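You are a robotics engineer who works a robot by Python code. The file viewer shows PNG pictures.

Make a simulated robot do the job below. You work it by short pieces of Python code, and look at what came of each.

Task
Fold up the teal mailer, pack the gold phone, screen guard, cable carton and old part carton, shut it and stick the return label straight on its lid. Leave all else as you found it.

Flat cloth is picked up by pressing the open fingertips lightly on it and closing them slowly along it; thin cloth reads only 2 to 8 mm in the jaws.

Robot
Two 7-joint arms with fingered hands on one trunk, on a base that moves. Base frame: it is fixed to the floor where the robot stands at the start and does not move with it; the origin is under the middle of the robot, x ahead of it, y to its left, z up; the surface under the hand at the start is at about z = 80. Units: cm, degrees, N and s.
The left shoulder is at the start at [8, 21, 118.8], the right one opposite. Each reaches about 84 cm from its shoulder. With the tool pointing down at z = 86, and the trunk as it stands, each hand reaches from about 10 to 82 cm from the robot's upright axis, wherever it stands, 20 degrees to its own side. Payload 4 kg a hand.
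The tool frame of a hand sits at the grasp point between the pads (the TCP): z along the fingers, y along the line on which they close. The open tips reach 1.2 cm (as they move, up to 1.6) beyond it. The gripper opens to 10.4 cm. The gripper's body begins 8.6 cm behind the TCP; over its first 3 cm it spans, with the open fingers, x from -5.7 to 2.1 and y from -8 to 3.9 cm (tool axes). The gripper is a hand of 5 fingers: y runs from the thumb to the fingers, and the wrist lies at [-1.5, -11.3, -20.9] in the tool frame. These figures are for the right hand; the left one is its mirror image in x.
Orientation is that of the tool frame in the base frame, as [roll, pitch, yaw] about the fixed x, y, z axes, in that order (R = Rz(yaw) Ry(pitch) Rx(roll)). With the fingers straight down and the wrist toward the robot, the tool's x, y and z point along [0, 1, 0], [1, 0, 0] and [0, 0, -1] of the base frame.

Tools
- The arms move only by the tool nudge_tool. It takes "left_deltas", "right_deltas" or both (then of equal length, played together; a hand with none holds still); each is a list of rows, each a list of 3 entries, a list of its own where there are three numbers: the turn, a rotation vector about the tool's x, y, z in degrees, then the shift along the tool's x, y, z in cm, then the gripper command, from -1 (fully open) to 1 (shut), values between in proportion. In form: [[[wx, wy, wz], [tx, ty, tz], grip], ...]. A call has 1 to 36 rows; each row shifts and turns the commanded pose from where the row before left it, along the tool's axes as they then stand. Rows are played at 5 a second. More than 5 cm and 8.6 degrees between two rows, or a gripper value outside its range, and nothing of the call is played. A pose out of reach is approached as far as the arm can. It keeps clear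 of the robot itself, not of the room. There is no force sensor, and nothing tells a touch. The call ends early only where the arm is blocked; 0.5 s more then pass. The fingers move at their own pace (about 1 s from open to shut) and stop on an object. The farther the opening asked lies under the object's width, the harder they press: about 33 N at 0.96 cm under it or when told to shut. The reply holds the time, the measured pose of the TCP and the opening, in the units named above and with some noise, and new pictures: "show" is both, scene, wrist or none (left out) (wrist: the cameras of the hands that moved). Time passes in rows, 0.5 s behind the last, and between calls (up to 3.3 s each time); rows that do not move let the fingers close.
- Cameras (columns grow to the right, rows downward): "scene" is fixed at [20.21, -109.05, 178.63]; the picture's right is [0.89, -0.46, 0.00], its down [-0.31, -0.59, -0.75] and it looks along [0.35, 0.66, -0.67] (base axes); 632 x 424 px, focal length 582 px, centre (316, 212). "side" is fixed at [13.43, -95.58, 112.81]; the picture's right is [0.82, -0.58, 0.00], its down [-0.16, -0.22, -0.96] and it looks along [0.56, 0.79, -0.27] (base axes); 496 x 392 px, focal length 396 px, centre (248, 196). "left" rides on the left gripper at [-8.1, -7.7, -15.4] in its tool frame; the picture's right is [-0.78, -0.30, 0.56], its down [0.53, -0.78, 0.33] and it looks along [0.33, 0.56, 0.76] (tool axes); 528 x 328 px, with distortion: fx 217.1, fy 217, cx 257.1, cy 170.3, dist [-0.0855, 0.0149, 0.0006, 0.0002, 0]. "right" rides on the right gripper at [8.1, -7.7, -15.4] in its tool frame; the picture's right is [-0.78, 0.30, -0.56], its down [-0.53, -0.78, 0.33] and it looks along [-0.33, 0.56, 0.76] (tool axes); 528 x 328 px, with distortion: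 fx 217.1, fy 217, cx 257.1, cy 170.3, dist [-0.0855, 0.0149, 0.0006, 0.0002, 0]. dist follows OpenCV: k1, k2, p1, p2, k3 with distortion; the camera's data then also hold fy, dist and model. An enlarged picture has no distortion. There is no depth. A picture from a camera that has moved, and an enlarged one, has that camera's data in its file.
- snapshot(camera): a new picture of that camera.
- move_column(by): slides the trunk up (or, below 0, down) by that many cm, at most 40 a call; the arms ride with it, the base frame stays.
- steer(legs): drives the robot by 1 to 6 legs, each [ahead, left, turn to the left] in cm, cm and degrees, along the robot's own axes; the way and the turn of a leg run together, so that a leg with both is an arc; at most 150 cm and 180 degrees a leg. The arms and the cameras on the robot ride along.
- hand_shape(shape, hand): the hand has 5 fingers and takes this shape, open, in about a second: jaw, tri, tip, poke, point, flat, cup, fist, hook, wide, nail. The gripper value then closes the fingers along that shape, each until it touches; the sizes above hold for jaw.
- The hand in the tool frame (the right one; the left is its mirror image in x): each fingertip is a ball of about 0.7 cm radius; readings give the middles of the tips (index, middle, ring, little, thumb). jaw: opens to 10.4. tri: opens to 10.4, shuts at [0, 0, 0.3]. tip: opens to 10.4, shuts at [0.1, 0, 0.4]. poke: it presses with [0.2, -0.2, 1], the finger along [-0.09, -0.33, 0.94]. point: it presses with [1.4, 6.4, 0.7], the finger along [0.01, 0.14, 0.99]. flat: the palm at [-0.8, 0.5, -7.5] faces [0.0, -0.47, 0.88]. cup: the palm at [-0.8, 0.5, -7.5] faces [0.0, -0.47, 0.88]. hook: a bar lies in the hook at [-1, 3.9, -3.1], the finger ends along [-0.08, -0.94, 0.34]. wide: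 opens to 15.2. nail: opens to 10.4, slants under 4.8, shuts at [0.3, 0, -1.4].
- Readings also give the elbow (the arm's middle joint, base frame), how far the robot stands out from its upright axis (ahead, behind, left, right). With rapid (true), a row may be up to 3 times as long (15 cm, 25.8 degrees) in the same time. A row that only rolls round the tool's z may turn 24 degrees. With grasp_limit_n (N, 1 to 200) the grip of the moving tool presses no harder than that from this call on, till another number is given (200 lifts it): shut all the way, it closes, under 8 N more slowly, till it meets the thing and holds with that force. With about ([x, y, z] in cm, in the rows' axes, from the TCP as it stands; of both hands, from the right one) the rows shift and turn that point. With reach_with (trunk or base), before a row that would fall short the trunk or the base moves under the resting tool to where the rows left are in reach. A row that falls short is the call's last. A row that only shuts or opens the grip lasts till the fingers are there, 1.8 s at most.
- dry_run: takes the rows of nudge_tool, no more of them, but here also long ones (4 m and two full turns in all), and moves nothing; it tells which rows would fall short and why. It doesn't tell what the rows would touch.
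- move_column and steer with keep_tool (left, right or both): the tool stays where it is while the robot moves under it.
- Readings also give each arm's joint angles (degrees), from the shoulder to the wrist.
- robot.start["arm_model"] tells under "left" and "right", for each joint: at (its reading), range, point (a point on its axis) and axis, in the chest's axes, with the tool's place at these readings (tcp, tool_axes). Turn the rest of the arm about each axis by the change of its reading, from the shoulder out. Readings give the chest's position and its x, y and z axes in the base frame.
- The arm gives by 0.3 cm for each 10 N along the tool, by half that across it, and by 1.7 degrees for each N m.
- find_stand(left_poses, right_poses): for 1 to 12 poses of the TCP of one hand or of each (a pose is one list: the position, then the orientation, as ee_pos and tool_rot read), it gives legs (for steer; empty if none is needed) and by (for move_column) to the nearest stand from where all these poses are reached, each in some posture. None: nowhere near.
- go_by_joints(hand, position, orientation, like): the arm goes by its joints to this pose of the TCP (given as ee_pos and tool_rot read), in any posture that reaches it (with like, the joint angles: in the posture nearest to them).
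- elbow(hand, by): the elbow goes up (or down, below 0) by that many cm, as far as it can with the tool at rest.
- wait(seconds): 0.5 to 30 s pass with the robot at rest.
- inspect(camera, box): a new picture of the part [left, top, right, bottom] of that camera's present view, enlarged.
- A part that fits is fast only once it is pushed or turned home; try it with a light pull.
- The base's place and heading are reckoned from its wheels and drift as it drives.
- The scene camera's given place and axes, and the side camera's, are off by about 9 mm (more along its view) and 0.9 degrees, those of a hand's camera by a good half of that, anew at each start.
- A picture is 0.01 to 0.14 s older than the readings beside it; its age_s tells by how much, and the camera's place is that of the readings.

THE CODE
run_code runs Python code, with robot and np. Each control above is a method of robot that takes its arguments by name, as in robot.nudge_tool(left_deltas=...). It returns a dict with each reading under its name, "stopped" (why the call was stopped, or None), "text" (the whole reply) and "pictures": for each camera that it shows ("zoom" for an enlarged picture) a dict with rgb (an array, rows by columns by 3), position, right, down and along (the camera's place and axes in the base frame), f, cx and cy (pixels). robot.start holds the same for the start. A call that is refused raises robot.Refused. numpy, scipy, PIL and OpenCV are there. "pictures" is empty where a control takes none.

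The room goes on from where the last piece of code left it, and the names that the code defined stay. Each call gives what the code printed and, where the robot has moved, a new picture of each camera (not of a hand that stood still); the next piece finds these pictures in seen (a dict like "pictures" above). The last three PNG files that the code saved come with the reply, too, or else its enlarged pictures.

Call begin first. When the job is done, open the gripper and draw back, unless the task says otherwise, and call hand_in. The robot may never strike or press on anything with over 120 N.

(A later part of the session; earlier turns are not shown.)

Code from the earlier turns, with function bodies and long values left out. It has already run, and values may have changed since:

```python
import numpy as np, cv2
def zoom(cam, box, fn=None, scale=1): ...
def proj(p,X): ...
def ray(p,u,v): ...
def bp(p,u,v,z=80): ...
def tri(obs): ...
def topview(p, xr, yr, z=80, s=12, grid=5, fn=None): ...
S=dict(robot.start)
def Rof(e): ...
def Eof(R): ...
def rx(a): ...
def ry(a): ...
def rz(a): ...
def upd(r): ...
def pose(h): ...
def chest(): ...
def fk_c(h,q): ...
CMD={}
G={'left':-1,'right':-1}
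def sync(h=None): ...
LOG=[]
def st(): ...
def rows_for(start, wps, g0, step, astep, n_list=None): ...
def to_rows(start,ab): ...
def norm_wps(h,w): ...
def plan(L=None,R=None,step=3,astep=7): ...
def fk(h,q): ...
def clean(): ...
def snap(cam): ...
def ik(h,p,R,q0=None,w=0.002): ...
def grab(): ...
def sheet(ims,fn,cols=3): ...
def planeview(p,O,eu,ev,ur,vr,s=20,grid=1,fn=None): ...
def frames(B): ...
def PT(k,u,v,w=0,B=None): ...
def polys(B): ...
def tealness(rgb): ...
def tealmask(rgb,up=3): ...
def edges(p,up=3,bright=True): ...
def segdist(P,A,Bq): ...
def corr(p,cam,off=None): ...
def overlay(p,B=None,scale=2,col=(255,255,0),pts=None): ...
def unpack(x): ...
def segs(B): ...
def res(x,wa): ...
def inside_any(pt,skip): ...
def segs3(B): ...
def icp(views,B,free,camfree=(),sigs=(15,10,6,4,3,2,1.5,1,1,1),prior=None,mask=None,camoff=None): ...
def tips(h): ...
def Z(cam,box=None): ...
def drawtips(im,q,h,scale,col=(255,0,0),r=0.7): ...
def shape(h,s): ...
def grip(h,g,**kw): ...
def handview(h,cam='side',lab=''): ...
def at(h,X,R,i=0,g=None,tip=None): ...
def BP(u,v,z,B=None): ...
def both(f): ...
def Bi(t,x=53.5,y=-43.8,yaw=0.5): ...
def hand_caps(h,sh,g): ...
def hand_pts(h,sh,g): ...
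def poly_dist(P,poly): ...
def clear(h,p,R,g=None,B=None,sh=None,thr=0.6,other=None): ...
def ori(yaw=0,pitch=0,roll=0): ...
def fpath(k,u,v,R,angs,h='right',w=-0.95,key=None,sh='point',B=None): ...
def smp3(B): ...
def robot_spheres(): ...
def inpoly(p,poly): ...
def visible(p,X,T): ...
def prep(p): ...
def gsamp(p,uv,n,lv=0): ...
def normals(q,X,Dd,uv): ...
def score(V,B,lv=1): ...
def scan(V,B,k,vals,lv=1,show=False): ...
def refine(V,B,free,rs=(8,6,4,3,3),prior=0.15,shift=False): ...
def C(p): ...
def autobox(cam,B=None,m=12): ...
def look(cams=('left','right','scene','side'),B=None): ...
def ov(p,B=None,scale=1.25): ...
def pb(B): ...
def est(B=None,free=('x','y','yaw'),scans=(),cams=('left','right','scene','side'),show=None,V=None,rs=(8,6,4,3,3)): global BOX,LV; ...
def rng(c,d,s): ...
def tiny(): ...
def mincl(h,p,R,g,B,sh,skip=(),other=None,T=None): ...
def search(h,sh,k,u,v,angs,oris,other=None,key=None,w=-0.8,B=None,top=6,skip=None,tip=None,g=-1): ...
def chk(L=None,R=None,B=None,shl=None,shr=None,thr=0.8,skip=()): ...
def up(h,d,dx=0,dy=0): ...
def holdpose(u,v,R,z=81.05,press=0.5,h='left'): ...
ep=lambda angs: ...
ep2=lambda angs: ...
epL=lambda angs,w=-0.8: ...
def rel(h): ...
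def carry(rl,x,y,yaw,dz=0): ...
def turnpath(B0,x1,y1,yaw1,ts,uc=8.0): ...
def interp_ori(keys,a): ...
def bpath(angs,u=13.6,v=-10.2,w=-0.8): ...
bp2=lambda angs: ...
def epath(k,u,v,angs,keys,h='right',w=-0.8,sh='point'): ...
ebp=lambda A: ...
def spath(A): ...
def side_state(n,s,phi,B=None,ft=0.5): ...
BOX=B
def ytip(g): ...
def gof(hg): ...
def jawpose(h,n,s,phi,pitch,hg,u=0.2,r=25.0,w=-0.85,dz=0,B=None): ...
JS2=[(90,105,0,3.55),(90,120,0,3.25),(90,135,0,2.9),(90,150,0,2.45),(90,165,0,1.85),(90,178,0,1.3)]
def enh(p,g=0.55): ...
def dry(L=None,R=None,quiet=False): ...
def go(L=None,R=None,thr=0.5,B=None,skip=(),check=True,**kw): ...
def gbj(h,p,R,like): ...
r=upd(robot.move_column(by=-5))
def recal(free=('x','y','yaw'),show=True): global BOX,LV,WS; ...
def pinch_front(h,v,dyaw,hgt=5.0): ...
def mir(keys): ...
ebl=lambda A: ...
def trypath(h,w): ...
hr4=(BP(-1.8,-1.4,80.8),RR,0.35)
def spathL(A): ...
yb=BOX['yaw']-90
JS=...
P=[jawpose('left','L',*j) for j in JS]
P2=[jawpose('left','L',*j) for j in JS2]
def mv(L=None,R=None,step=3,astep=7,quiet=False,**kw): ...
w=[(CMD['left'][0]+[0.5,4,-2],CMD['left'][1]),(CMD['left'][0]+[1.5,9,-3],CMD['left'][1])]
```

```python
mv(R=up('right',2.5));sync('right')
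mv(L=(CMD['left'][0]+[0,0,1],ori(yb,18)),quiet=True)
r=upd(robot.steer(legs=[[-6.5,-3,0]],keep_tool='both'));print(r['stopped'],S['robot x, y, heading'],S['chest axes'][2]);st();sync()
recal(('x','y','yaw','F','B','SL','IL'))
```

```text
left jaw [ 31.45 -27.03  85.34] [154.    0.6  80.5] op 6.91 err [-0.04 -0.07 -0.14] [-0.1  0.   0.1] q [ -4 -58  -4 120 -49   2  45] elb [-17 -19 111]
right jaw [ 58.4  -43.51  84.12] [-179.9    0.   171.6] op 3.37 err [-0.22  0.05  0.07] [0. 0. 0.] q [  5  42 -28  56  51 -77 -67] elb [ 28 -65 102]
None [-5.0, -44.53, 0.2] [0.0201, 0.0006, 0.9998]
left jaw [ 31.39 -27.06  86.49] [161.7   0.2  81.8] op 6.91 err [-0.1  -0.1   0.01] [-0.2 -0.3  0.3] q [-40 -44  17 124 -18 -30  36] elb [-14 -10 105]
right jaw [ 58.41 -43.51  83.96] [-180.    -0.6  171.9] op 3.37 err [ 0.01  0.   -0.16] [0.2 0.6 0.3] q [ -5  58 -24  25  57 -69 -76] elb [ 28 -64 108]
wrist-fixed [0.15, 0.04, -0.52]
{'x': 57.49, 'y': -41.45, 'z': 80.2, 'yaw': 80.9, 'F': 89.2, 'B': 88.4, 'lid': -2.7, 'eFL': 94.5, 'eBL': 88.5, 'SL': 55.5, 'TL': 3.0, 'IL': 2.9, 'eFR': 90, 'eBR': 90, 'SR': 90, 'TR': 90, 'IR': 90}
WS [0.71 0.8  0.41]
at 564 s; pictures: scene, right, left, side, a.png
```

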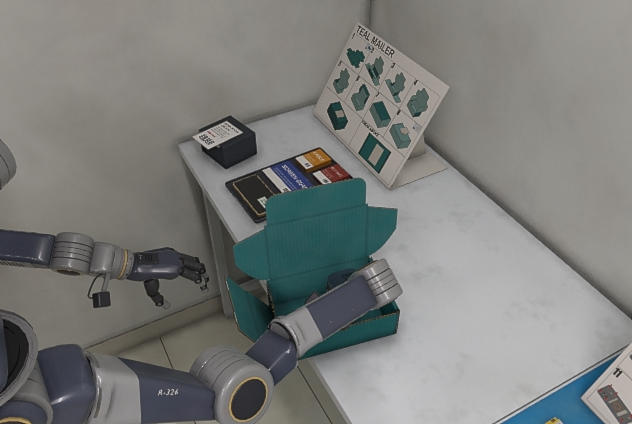

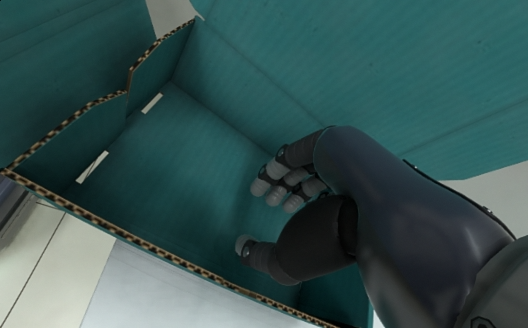

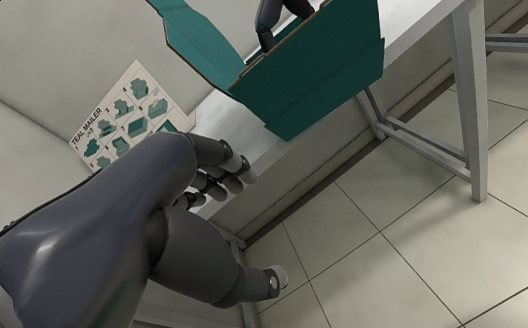

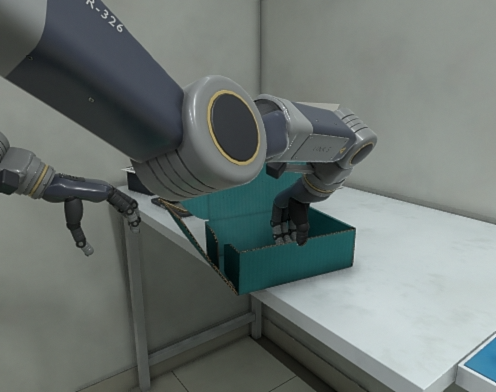

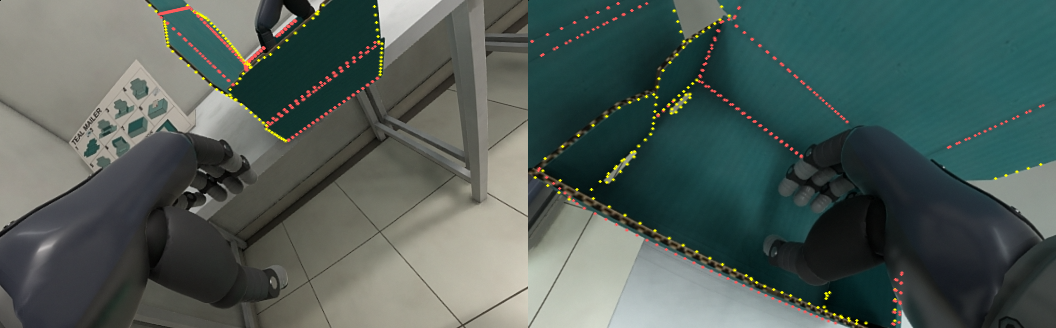

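```python
r=upd(robot.move_column(by=-2.5,keep_tool='both'));sync()
RR=ori(BOX['yaw'],0);hr4=(BP(-1.8,-1.4,80.85),RR,0.35)
go(R=[(hr4[0]+[0,0,1.4],RR),hr4],check=False,step=1.2,quiet=True)
JS=[(45,4,20,4.1),(56,8,20,4.1),(68,12,20,4.1),(80,15,18,4.1),(89,18,16,4.1),(90,32,14,4.1),(90,47,11,4.1),(90,62,8,4.1),(90,76,4,4.1),(90,90,0,4.1)]
P=[jawpose('left','L',*j) for j in JS]
go(L=[(P[0][0]+[-1,4,0],P[0][1]),P[0]],step=2)
go(L=P[1:],check=False,step=1.3,astep=5)
est(side_state('L',90,90),('x','y','yaw','B','F','SL','TL','IL'),[('SL',rng(88,6,2)),('IL',rng(45,14,2))],show=('left','right'));
```

```text
left clear
left jaw [ 32.66 -37.41  88.23] [160.1  -0.2  81.2] op 6.91 err [-0.02 -0.12  0.11] [0.2 0.1 0.3] q [-43 -26  -1 126 -37 -54  44] elb [ -8 -14  97]
right jaw [ 58.71 -43.26  81.48] [179.8  -0.8 170.9] op 3.42 err [0.13 0.16 0.63] [ 0.3  0.8 -0. ] q [ -6  60 -23  22  57 -68 -76] elb [ 28 -63 107]
left jaw [ 47.49 -39.64  89.35] [-180.     0.    81.4] op 6.97 err [-0.05  0.02  0.1 ] [0.  0.  0.5] q [-36  22  16  99 -12 -82   7] elb [ 10 -29  94]
right jaw [ 58.72 -43.29  81.46] [-179.8   -0.6  170.9] op 3.44 err [0.14 0.13 0.61] [-0.1  0.6 -0. ] q [ -6  60 -24  23  57 -68 -76] elb [ 28 -63 106]
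{'x': 57.47, 'y': -41.51, 'z': 80.2, 'yaw': 81.3, 'F': 89.5, 'B': 88.6, 'lid': -2.7, 'eFL': 94.5, 'eBL': 88.5, 'SL': 90.2, 'TL': 36.6, 'IL': 52.7, 'eFR': 90, 'eBR': 90, 'SR': 90, 'TR': 90, 'IR': 90}
at 572 s; pictures: scene, right, left, side, a.png
```

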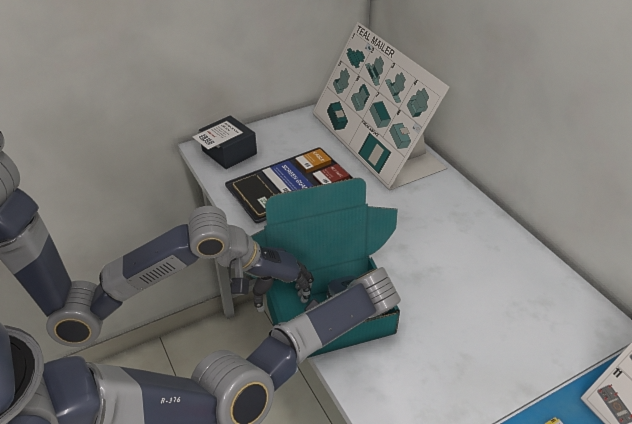

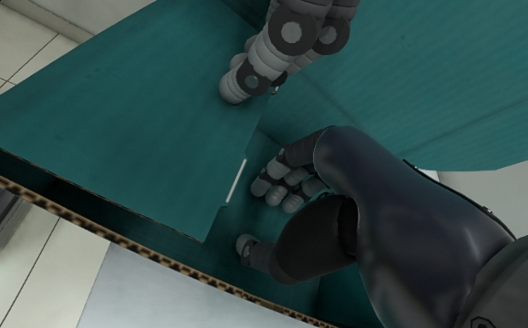

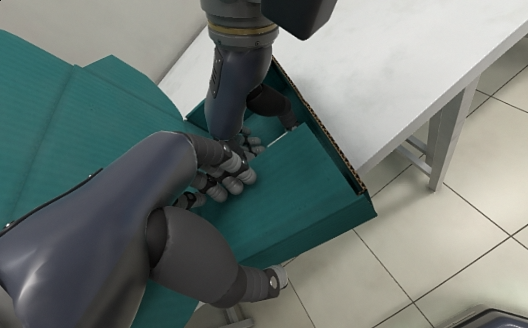

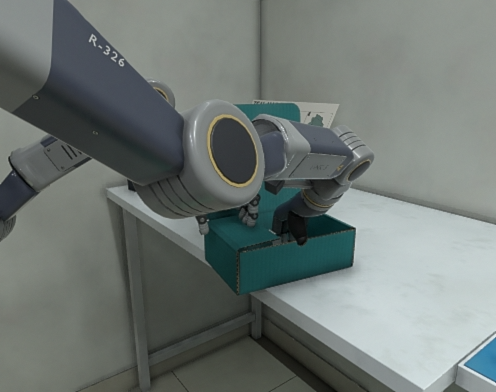

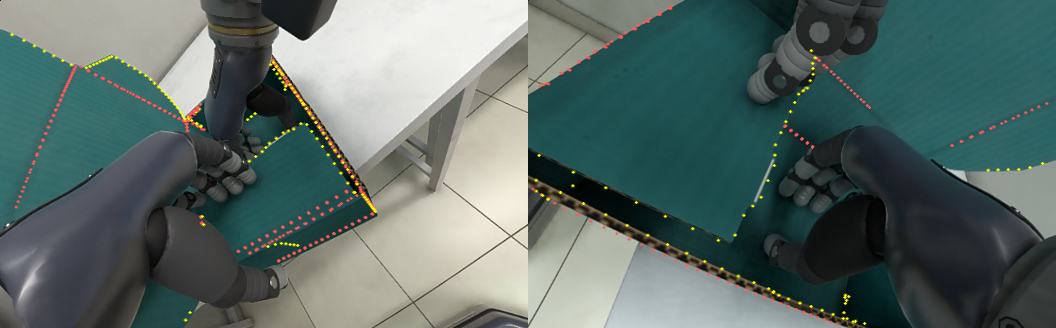

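```python
P2=[jawpose('left','L',*j) for j in JS2]
mv(L=P2[:4],step=0.8,grasp_limit_n=25)
print(S['left_fingertips'])
est(side_state('L',90,150),('x','y','yaw','B','F','SL','TL','IL'),[('SL',rng(88,6,2)),('IL',rng(70,20,2))],show=('left','right'));
```

```text
left jaw [ 47.6  -39.72  84.24] [179.9   0.   81.4] op 3.88 err [0.1  0.06 0.1 ] [-0.  -0.1  0.1] q [-36  17  16  94 -12 -72  10] elb [  8 -28  94]
right jaw [ 58.6  -43.15  81.5 ] [-179.8   -0.8  170.8] op 3.42 err [0.02 0.27 0.65] [-0.1  0.8 -0.1] q [ -6  60 -24  23  56 -68 -75] elb [ 28 -63 106]
[[-0.58, 2.56, 0.24], [1.09, 2.76, 0.3], [2.64, 2.37, 0.08], [4.28, 2.5, -1.18], [-0.12, -2.31, 0.13]]
{'x': 57.61, 'y': -41.56, 'z': 80.2, 'yaw': 81.1, 'F': 89.8, 'B': 88.6, 'lid': -2.7, 'eFL': 94.5, 'eBL': 88.5, 'SL': 90.0, 'TL': 76.5, 'IL': 75.5, 'eFR': 90, 'eBR': 90, 'SR': 90, 'TR': 90, 'IR': 90}
at 575 s; pictures: scene, left, side, a.png
```

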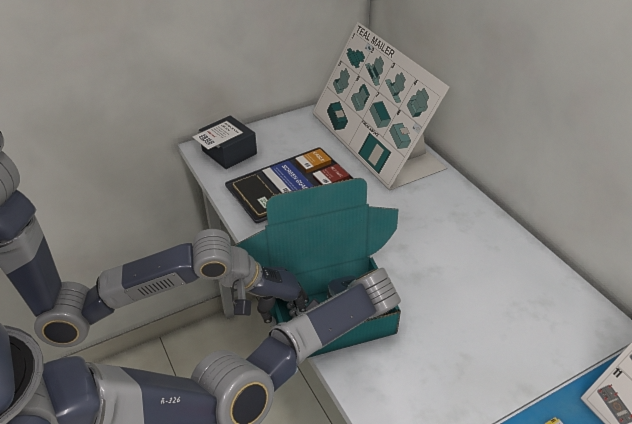

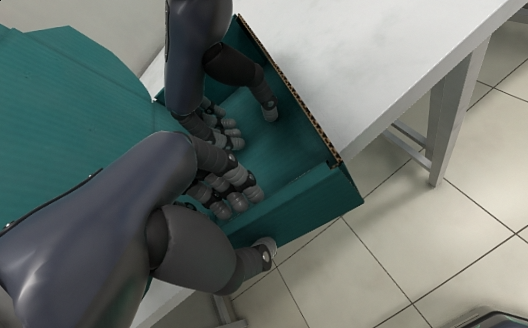

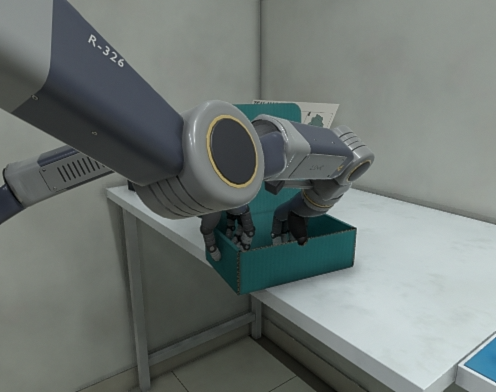

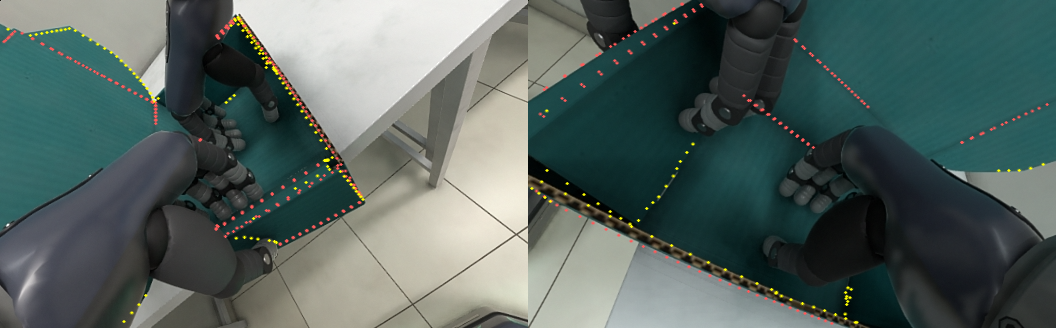

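```python
a=jawpose('left','L',90,161,0,2.0);b=jawpose('left','L',90,178,0,1.3)
pa=a[0].copy();pa[2]=83.75;pb_=b[0].copy();pb_[2]=83.8
mv(L=[(pa,a[1],a[2])],step=0.8,quiet=True);print(S['left_opening'],pose('left')[0]-CMD['left'][0])
mv(L=[(pb_,b[1],1)],step=0.4,quiet=True);upd(robot.wait(seconds=0.5));print(S['left_opening'],pose('left')[0]-CMD['left'][0],S['left_fingertips'][1],S['left_fingertips'][4])
for i in range(3):
    if S['left_opening']<1.3: break
    mv(L=up('left',0.25),quiet=True);print(S['left_opening'],pose('left')[0]-CMD['left'][0],S['left_fingertips'][1],S['left_fingertips'][4],pose('right')[0]-CMD['right'][0])
a=Z('right',[0,40,228,260]);b=Z('left',[200,60,400,280])
sheet([cv2.resize(enh(x),None,fx=1.2,fy=1.2,interpolation=cv2.INTER_CUBIC) for x in(a,b)],'a.png',2)
```

```text
2.56 [-0.25 -0.03  0.26]
2.04 [ 0.09 -0.12  0.19] [1.24, 1.77, 0.34] [-0.02, -1.3, 0.09]
1.99 [ 0.06 -0.11 -0.04] [1.24, 1.77, 0.34] [-0.02, -1.31, 0.11] [ 0.06 -0.01  0.64]
1.94 [ 0.13  0.   -0.19] [1.24, 1.77, 0.34] [-0.04, -1.35, 0.27] [-0.01  0.    0.67]
1.77 [ 0.05  0.05 -0.32] [1.16, 1.55, 0.34] [-0.14, -1.17, 0.26] [0.17 0.01 0.77]
at 581 s; pictures: scene, left, side, a.png
```

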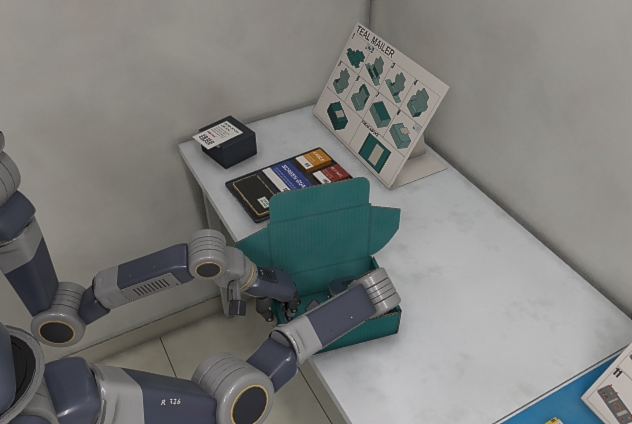

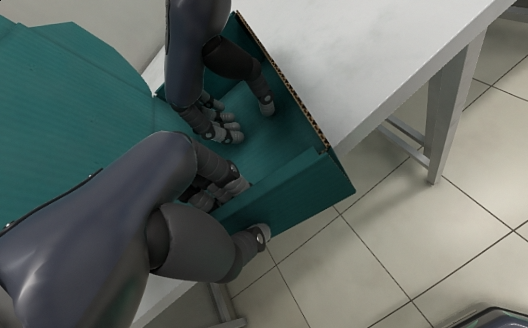

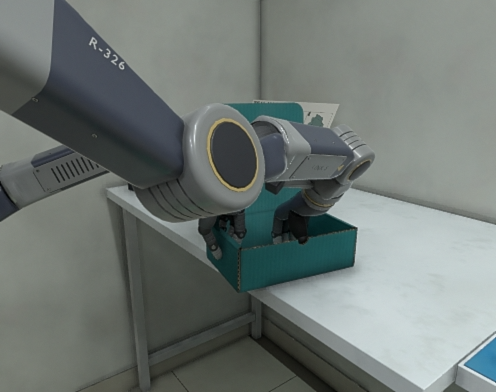

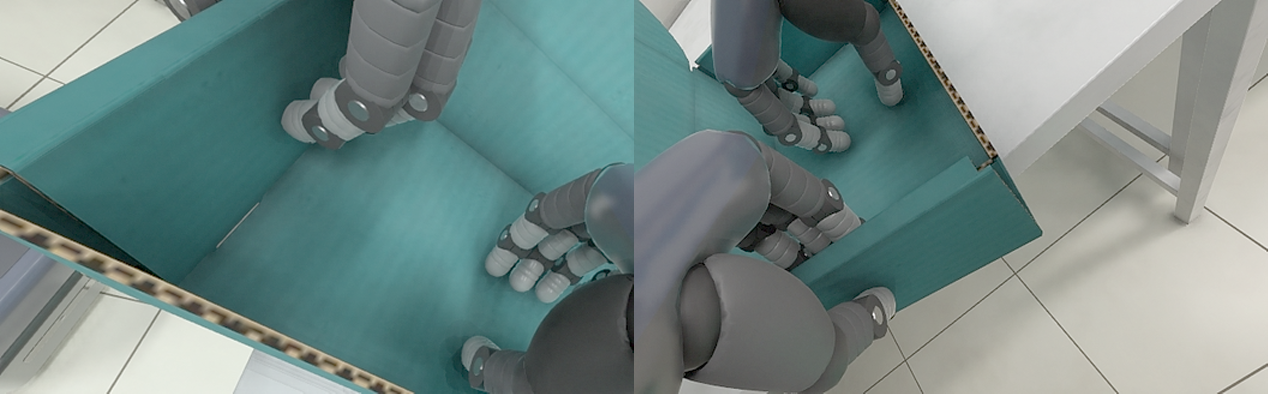

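```python
def rep(): print(S['left_opening'],pose('left')[0]-CMD['left'][0],S['left_fingertips'][1],S['left_fingertips'][4],pose('right')[0]-CMD['right'][0])
grip('left',1,grasp_limit_n=34);upd(robot.wait(seconds=0.5));rep()
for i in range(2):
    if S['left_opening']<1.3: break
    mv(L=up('left',0.2),quiet=True);rep()
a=Z('right',[0,40,228,260]);b=Z('left',[200,60,400,280])
sheet([cv2.resize(enh(x),None,fx=1.2,fy=1.2,interpolation=cv2.INTER_CUBIC) for x in(a,b)],'a.png',2)
```

```text
0.62 [-0.03  0.26 -0.2 ] [1.15, 1.02, 0.26] [-0.02, -0.89, 0.2] [0.14 0.22 0.74]
at 582 s; pictures: scene, left, side, a.png
```

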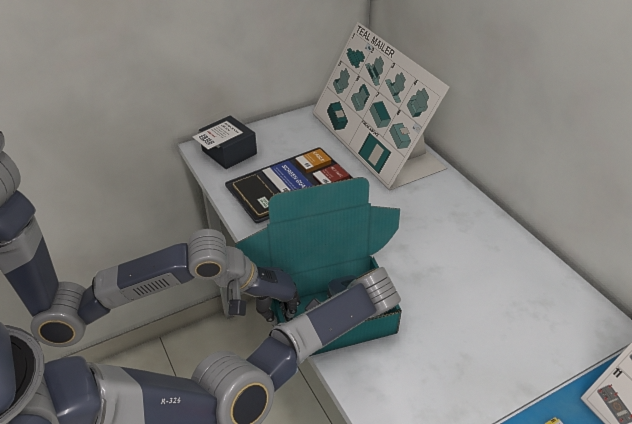

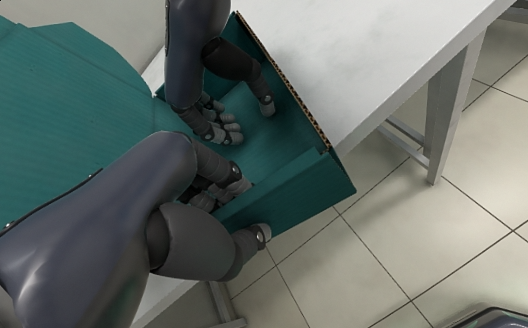

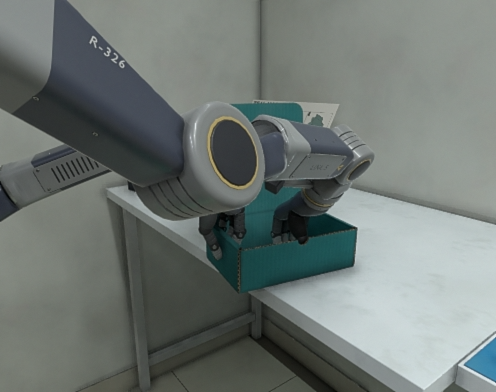

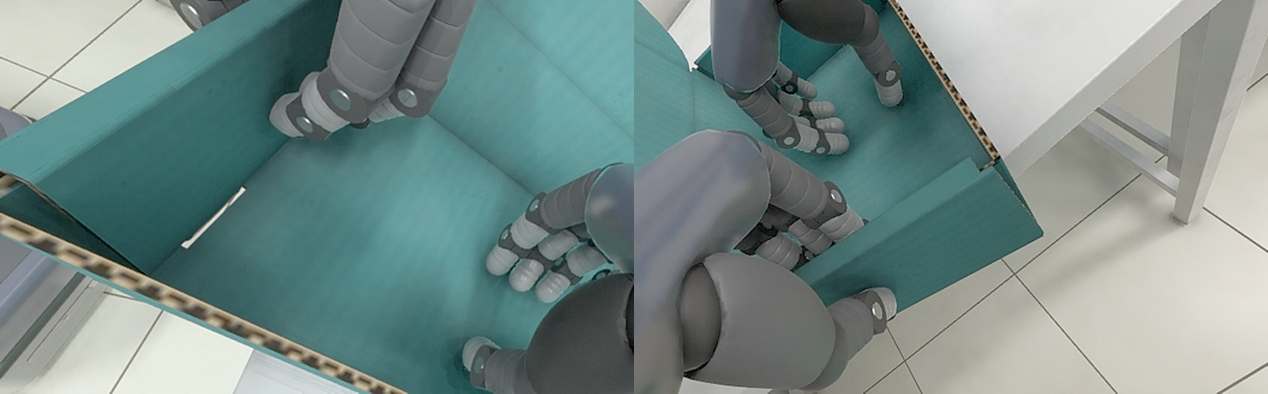

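```python
mv(L=up('left',-0.5),quiet=True);rep()
grip('left',0.2,grasp_limit_n=200);mv(L=[up('left',4),up('left',11,-2)],quiet=True)
upd(robot.wait(seconds=1))
est(side_state('L',90,180),('x','y','yaw','B','F','SL','lid'))
a=Z('right',[0,40,228,260]);b=Z('left',[200,60,420,280])
sheet([cv2.resize(enh(x),None,fx=1.2,fy=1.2,interpolation=cv2.INTER_CUBIC) for x in(a,b)],'a.png',2)
```

```text
0.61 [ 0.02  0.08 -0.01] [1.05, 0.91, 0.37] [-0.02, -0.89, 0.2] [0.15 0.36 0.53]
{'x': 57.77, 'y': -41.52, 'z': 80.2, 'yaw': 80.8, 'F': 88.5, 'B': 88.0, 'lid': -1.7, 'eFL': 94.5, 'eBL': 88.5, 'SL': 89.0, 'TL': 90.0, 'IL': 90.0, 'eFR': 90, 'eBR': 90, 'SR': 90, 'TR': 90, 'IR': 90}
at 587 s; pictures: scene, left, side, a.png
```

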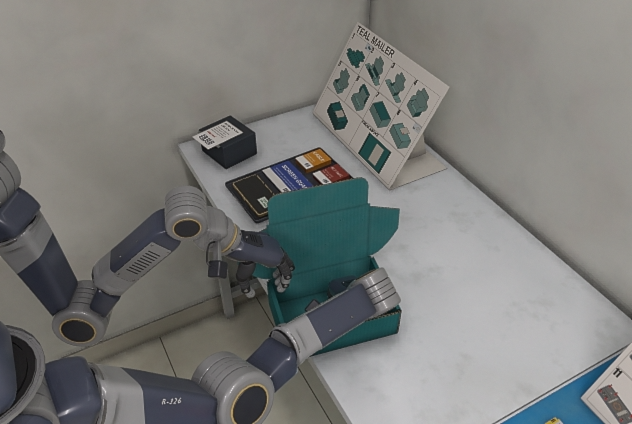

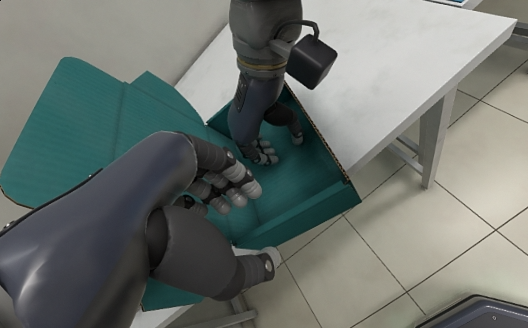

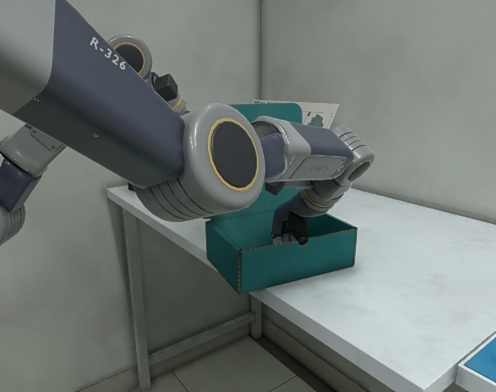

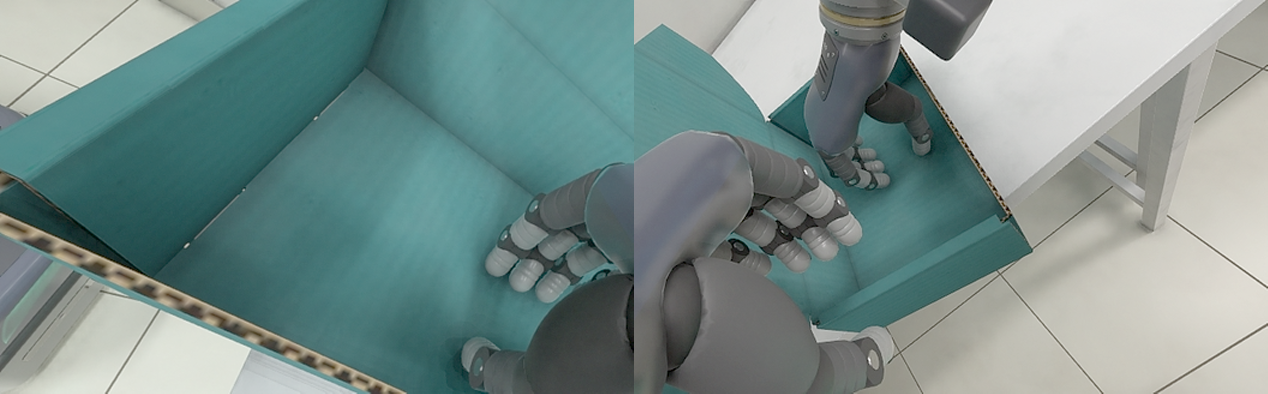

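```python
BOX.update(SL=90,eFL=90,eBL=90)
go(L=[(np.array([34,-36,97]),ori(-9,0)),(np.array([34,-16,100]),ori(-20,5,-10))],quiet=True,step=4)
go(R=[up('right',1.5),up('right',10)],quiet=True,thr=0.2)
pinch_front('right',-3.0,4)
est(BOX,('x','y','yaw','F'))
rl=rel('right');B0=dict(BOX)
tp=turnpath(B0,62,-38,-3,np.linspace(0,1,11),uc=0)
w=[carry(rl,*p,dz=0.1) for p in tp]
go(R=w[1:],check=False,step=1.2,astep=4)
est(dict(BOX,x=tp[-1][0],y=tp[-1][1],yaw=tp[-1][2]),('x','y','yaw','F'),[('yaw',rng(tp[-1][2],10,1)),('x',rng(62,2,.3)),('y',rng(-38,2,.3))],show=('left','scene'));
```

```text
left clear
right clear
right clear
0.04
{'x': 58.16, 'y': -41.48, 'z': 80.2, 'yaw': 78.9, 'F': 87.7, 'B': 88.0, 'lid': -1.7, 'eFL': 90, 'eBL': 90, 'SL': 90, 'TL': 90.0, 'IL': 90.0, 'eFR': 90, 'eBR': 90, 'SR': 90, 'TR': 90, 'IR': 90}
left jaw [ 33.96 -16.22  99.74] [175.    9.9  69.3] op 4.1 err [-0.04 -0.22 -0.26] [0.1 0.  0.2] q [  41   19    1  124   48 -117  -27] elb [  9 -18  94]
right jaw [ 54.23 -40.44  85.18] [-178.    -0.2   92.7] op 0.02 err [ 0.12 -0.01 -0.05] [ 0.2  0.  -0.2] q [-14  39 -28  68  -5 -74  39] elb [ 20 -62  99]
{'x': 61.83, 'y': -37.18, 'z': 80.2, 'yaw': 0.6, 'F': 88.0, 'B': 88.0, 'lid': -1.7, 'eFL': 90, 'eBL': 90, 'SL': 90, 'TL': 90.0, 'IL': 90.0, 'eFR': 90, 'eBR': 90, 'SR': 90, 'TR': 90, 'IR': 90}
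at 603 s; pictures: scene, right, left, side, a.png
```

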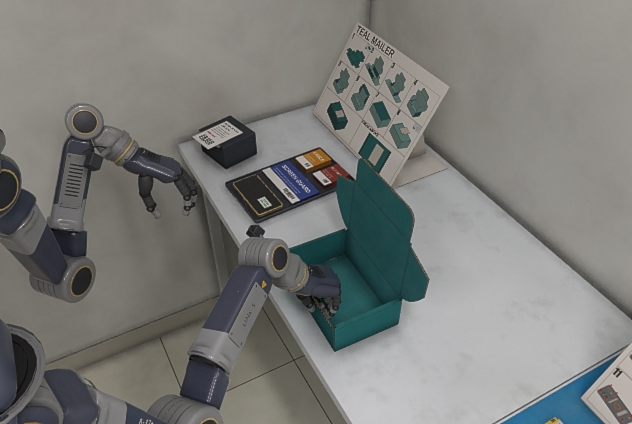

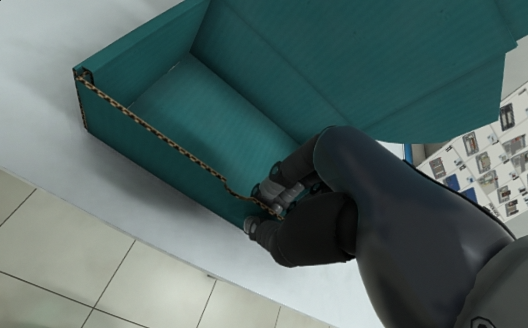

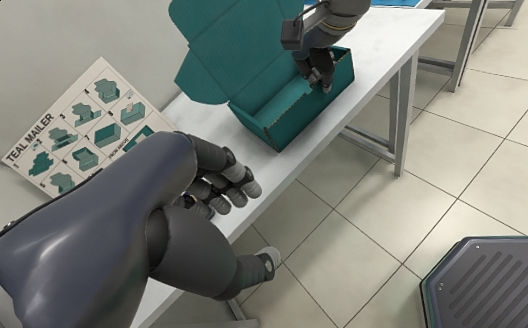

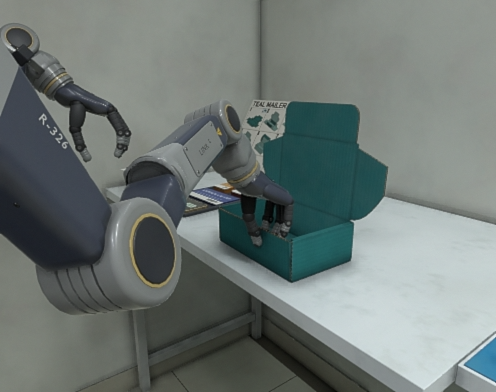

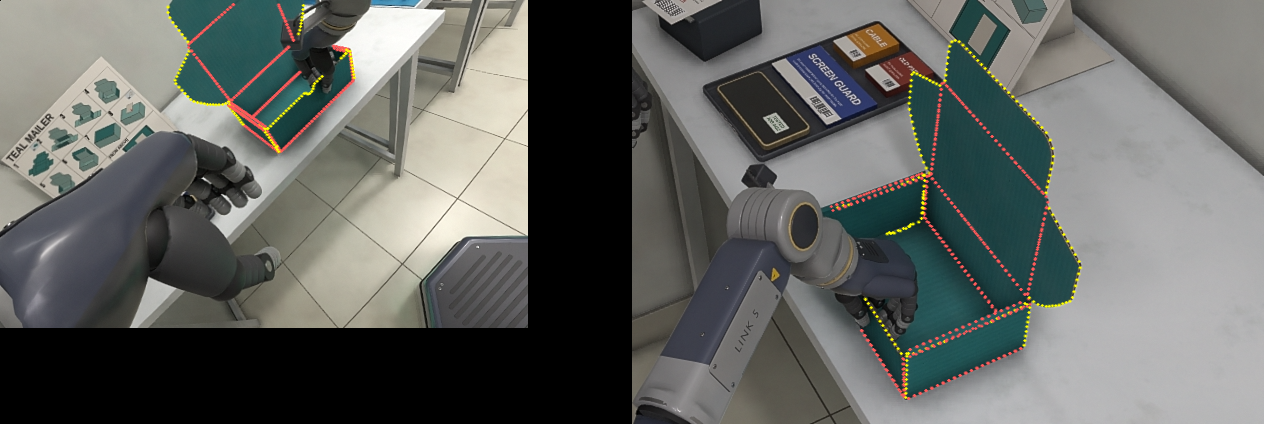

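```python
grip('right',0.2,grasp_limit_n=200)
go(R=[up('right',7),(np.array([40,-62,104]),ori(10,5,15))],L=[up('left',2),(np.array([34,-18,106]),ori(-10,5,-10))],quiet=True,step=4)
r=upd(robot.move_column(by=8));sync()
r=upd(robot.steer(legs=[[2,20,0]]));sync()
go(R=(np.array([30,-50,112]),ori(10,5,15)),quiet=True,check=False)
r=upd(robot.steer(legs=[[14,0,0]]));sync();print(r['stopped'],S['robot x, y, heading'],S['chest position'],S['chest axes'][2]);st()
go(R=(np.array([50,-56,104]),ori(10,5,15)),L=(np.array([54,-14,106]),ori(-10,5,-15)),quiet=True)
recal(('x','y','yaw','F','B','lid'))
```

```text
left clear
right clear
None [10.78, -24.71, 0.3] [11.97, -23.76, 131.09] [0.0092, 0.0079, 0.9999]
left jaw [ 49.54   1.92 113.89] [174.8   9.9  79.8] op 4.1 err [0. 0. 0.] [0. 0. 0.] q [  54   34  -23  131   52 -116    5] elb [ 27   9 105]
right jaw [ 43.6  -50.05 112.04] [174.9 -14.9 101.4] op 4.04 err [0. 0. 0.] [0. 0. 0.] q [  80   24  -32  136   67 -116   -1] elb [ 20 -56 103]
left clear
right clear
wrist-fixed [-0.37, 0.14, -0.12]
{'x': 61.55, 'y': -37.06, 'z': 80.2, 'yaw': 0.3, 'F': 89.2, 'B': 88.4, 'lid': -1.8, 'eFL': 90, 'eBL': 90, 'SL': 90, 'TL': 90.0, 'IL': 90.0, 'eFR': 90, 'eBR': 90, 'SR': 90, 'TR': 90, 'IR': 90}
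WS [0.32 0.95 0.3 ]
at 618 s; pictures: scene, right, left, side, a.png
```

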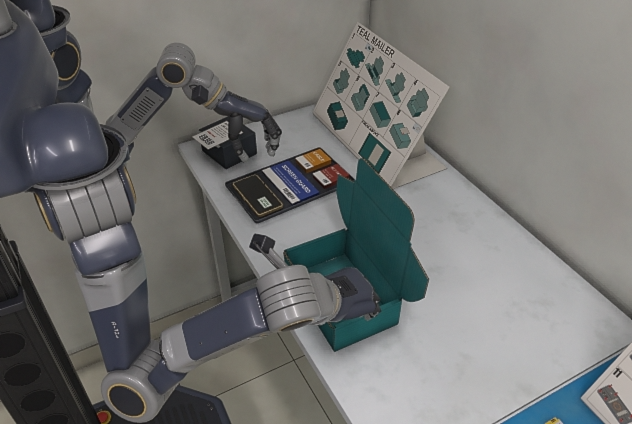

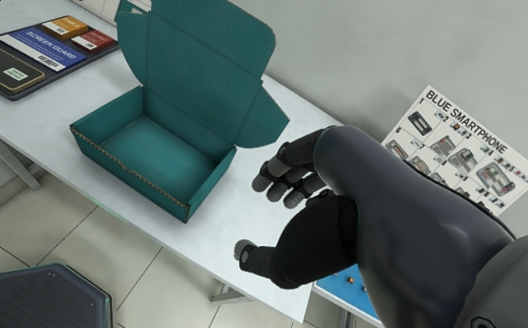

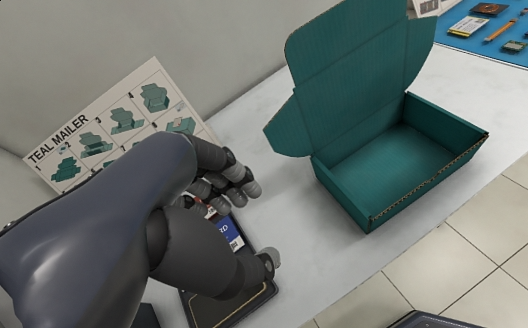

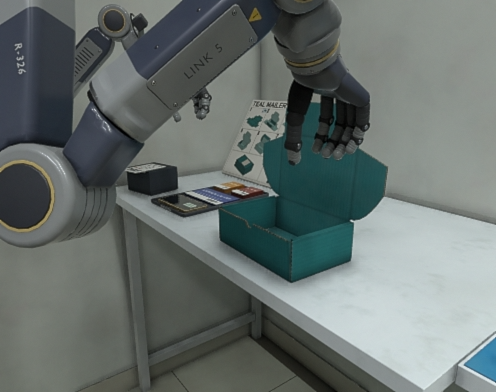

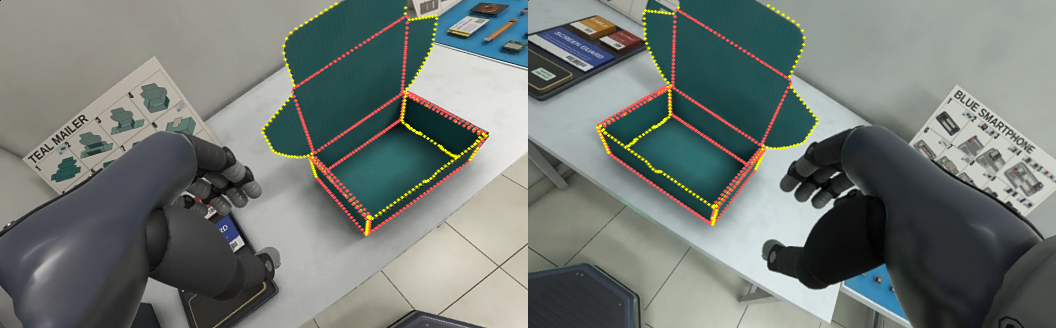

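```python
def zbox(cam,pts,m=8):
    p=Z(cam);uv=proj(C(p),np.array(pts));H,W=p['rgb'].shape[:2]
    return C(Z(cam,[int(max(0,uv[:,0].min()-m)),int(max(0,uv[:,1].min()-m)),int(min(W,uv[:,0].max()+m)),int(min(H,uv[:,1].max()+m))]))
TR=[[53,-8,80],[53,14,80],[86,16,83],[86,-6,83]]
TV=[]
go(L=(np.array([70,22,98]),ori(0,-5,5)),quiet=True,step=4);upd(robot.wait(seconds=0.5));TV.append(zbox('left',TR))
go(L=(np.array([56,20,99]),ori(0,0,-5)),quiet=True,step=4);upd(robot.wait(seconds=0.5));TV.append(zbox('left',TR))
TV.append(zbox('scene',TR));TV.append(zbox('side',TR))
sheet([planeview(p,[0,0,81.2],[1,0,0],[0,1,0],(52,88),(-9,17),s=20) for p in TV[:3]],'a.png',3)
sheet([cv2.resize(TV[3]['rgb'],None,fx=2,fy=2,interpolation=cv2.INTER_CUBIC)],'b.png',1)
```

```text
left clear
left clear
at 624 s; pictures: scene, left, side, a.png, b.png
```

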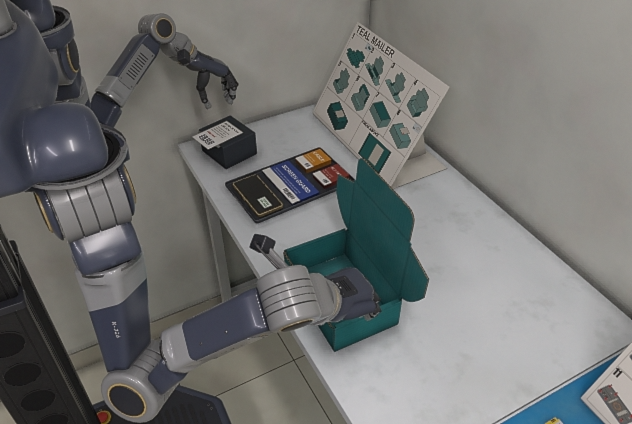

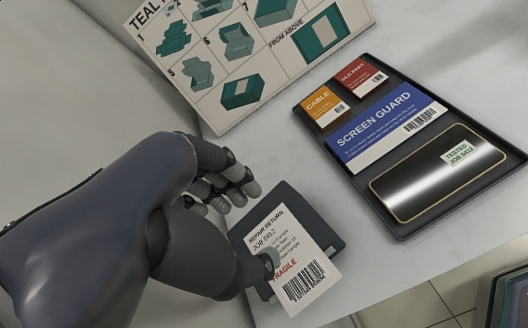

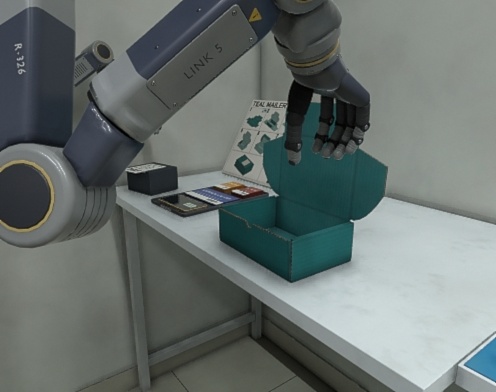

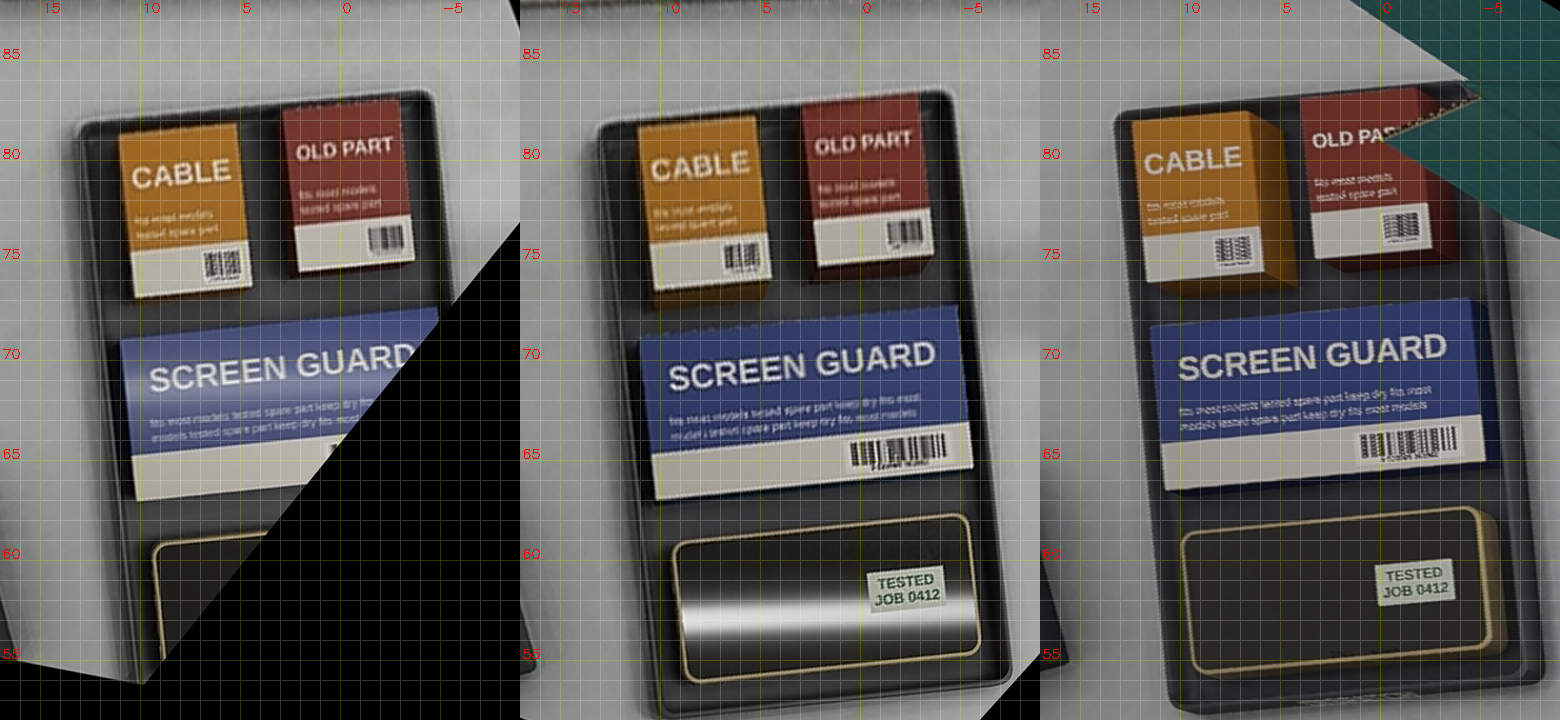

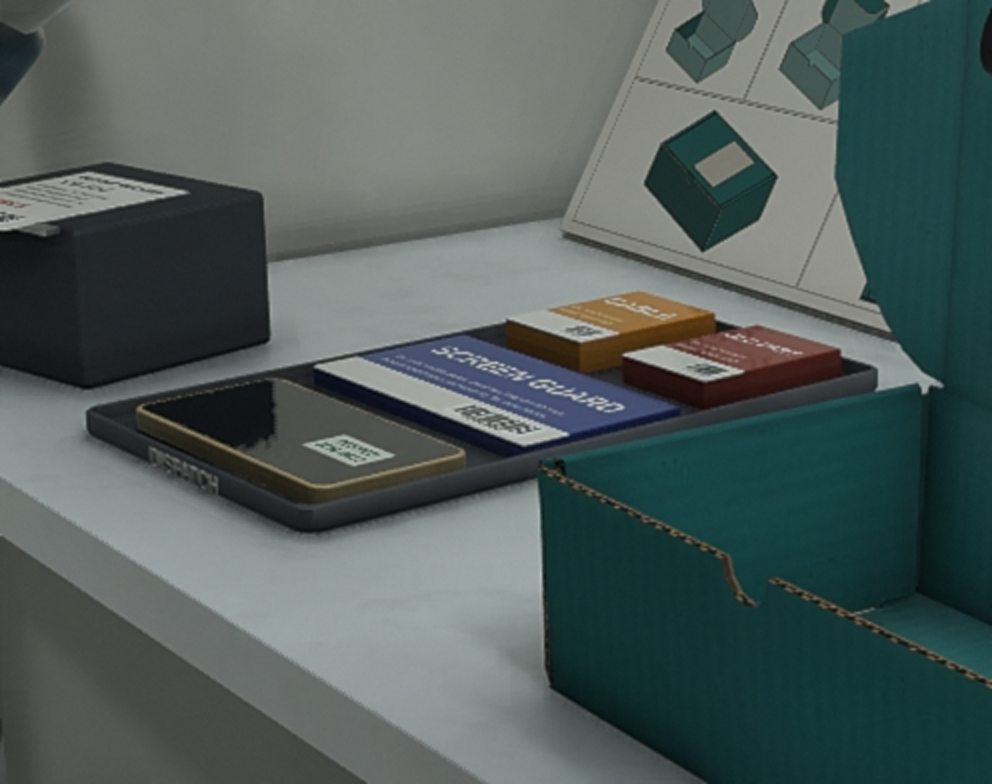

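```python
def trir(obs,views=TV,z=81.2,x1=88,y1=17,s=20,wd=520):
    O=[]
    for c,r in obs:
        i=int(c//wd);X=np.array([x1-r/s,y1-(c-i*wd)/s,z]);O.append((views[i],*proj(views[i],X)))
    return tri(O)
D={'lab':[[(867,573),(1375,565)],[(943,565),(1451,558)],[(946,604),(1454,598)],[(871,613),(1378,606)]],
'guard':[[(121,340),(640,338),(1150,326)],[(438,307),(957,306),(1470,297)],[(973,468),(1486,460)],[(137,500),(656,499),(1166,490)]],
'cable':[[(119,135),(638,126),(1132,121)],[(236,123),(756,115),(1248,110)],[(252,286),(771,277),(1264,272)],[(135,297),(654,289),(1147,283)]],
'old':[[(283,111),(802,105),(1301,99)],[(399,99),(919,93),(1417,87)],[(414,260),(934,254),(1432,247)],[(299,272),(817,266),(1316,259)]]}
IT={}
for k,v in D.items():
    R_=[trir(o) for o in v];P_=np.array([r[0] for r in R_]);IT[k]=P_
    e=(P_[0]-P_[3]+P_[1]-P_[2])/2;f=(P_[0]-P_[1]+P_[3]-P_[2])/2
    print(k,P_.mean(0),P_[:,2],'size',np.linalg.norm(e).round(2),np.linalg.norm(f).round(2),'yaw',np.degrees(np.arctan2(e[1],e[0])).round(1),(np.degrees(np.arctan2(f[1],f[0]))-90).round(1),[r[1] for r in R_][0])
def rb(c,r,z): 
    i=int(c//520);X=np.array([88-r/20,17-(c-i*520)/20,81.2]);return bp(TV[i],*proj(TV[i],X),z)
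print('phone',[rb(c,r,81.3) for c,r in [(820,526),(833,670),(678,612),(977,585)]])
print('tray outer',[rb(c,r,81.0) for c,r in [(598,125),(953,90),(1012,682),(655,718)]])
```

```text
lab [58.61 -2.19 81.59] [81.59 81.57 81.58 81.63] size 2.0 3.77 yaw 4.5 6.2 [np.float64(0.17), np.float64(0.17)]
guard [67.92  2.69 81.47] [81.51 81.39 81.4  81.58] size 8.07 15.86 yaw 5.5 5.9 [np.float64(0.18), np.float64(0.2), np.float64(0.37)]
cable [77.31  7.87 82.09] [82.05 82.05 82.11 82.17] size 8.03 5.74 yaw 5.5 5.7 [np.float64(0.21), np.float64(0.13), np.float64(0.33)]
old [78.64 -0.19 81.83] [81.81 81.79 81.83 81.88] size 7.99 5.76 yaw 5.3 6.1 [np.float64(0.18), np.float64(0.13), np.float64(0.3)]
phone [array([61.66,  2.03, 81.3 ]), array([54.48,  1.39, 81.3 ]), array([57.37,  9.11, 81.3 ]), array([58.72, -5.79, 81.3 ])]
tray outer [array([81.94, 13.1 , 81.  ]), array([83.7 , -4.76, 81.  ]), array([53.92, -7.72, 81.  ]), array([52.11, 10.23, 81.  ])]
at 624 s; pictures: none, as the robot has not moved
```

```python
Rt=ori(5.7,0);ex=rz(5.7)@[1,0,0]
pc=np.array([58.05,1.65,0])
g=gof(4.5);grip('left',g)
go(L=[(pc+[0,0,92],Rt),(pc+[0,0,83.5],Rt)],quiet=True,step=4);print(S['left_fingertips'],tips('left')[[0,1,4]])
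def show(cams_boxes,fn='a.png',sc=1.2,g=0.7):
    sheet([cv2.resize(enh(Z(c,b),g),None,fx=sc,fy=sc,interpolation=cv2.INTER_CUBIC) for c,b in cams_boxes],fn,len(cams_boxes))
show([('left',[150,110,380,328]),('side',[135,165,240,230])])
```

```text
left clear
[[-0.59, 4.52, 0.4], [1.11, 4.51, 0.38], [2.69, 4.63, 0.08], [4.19, 4.59, -1.43], [-0.01, -4.62, 0.32]] [[62.7   1.41 83.01]
 [62.52  3.1  83.03]
 [53.55  1.06 83.15]]
at 627 s; pictures: scene, left, side, a.png
```

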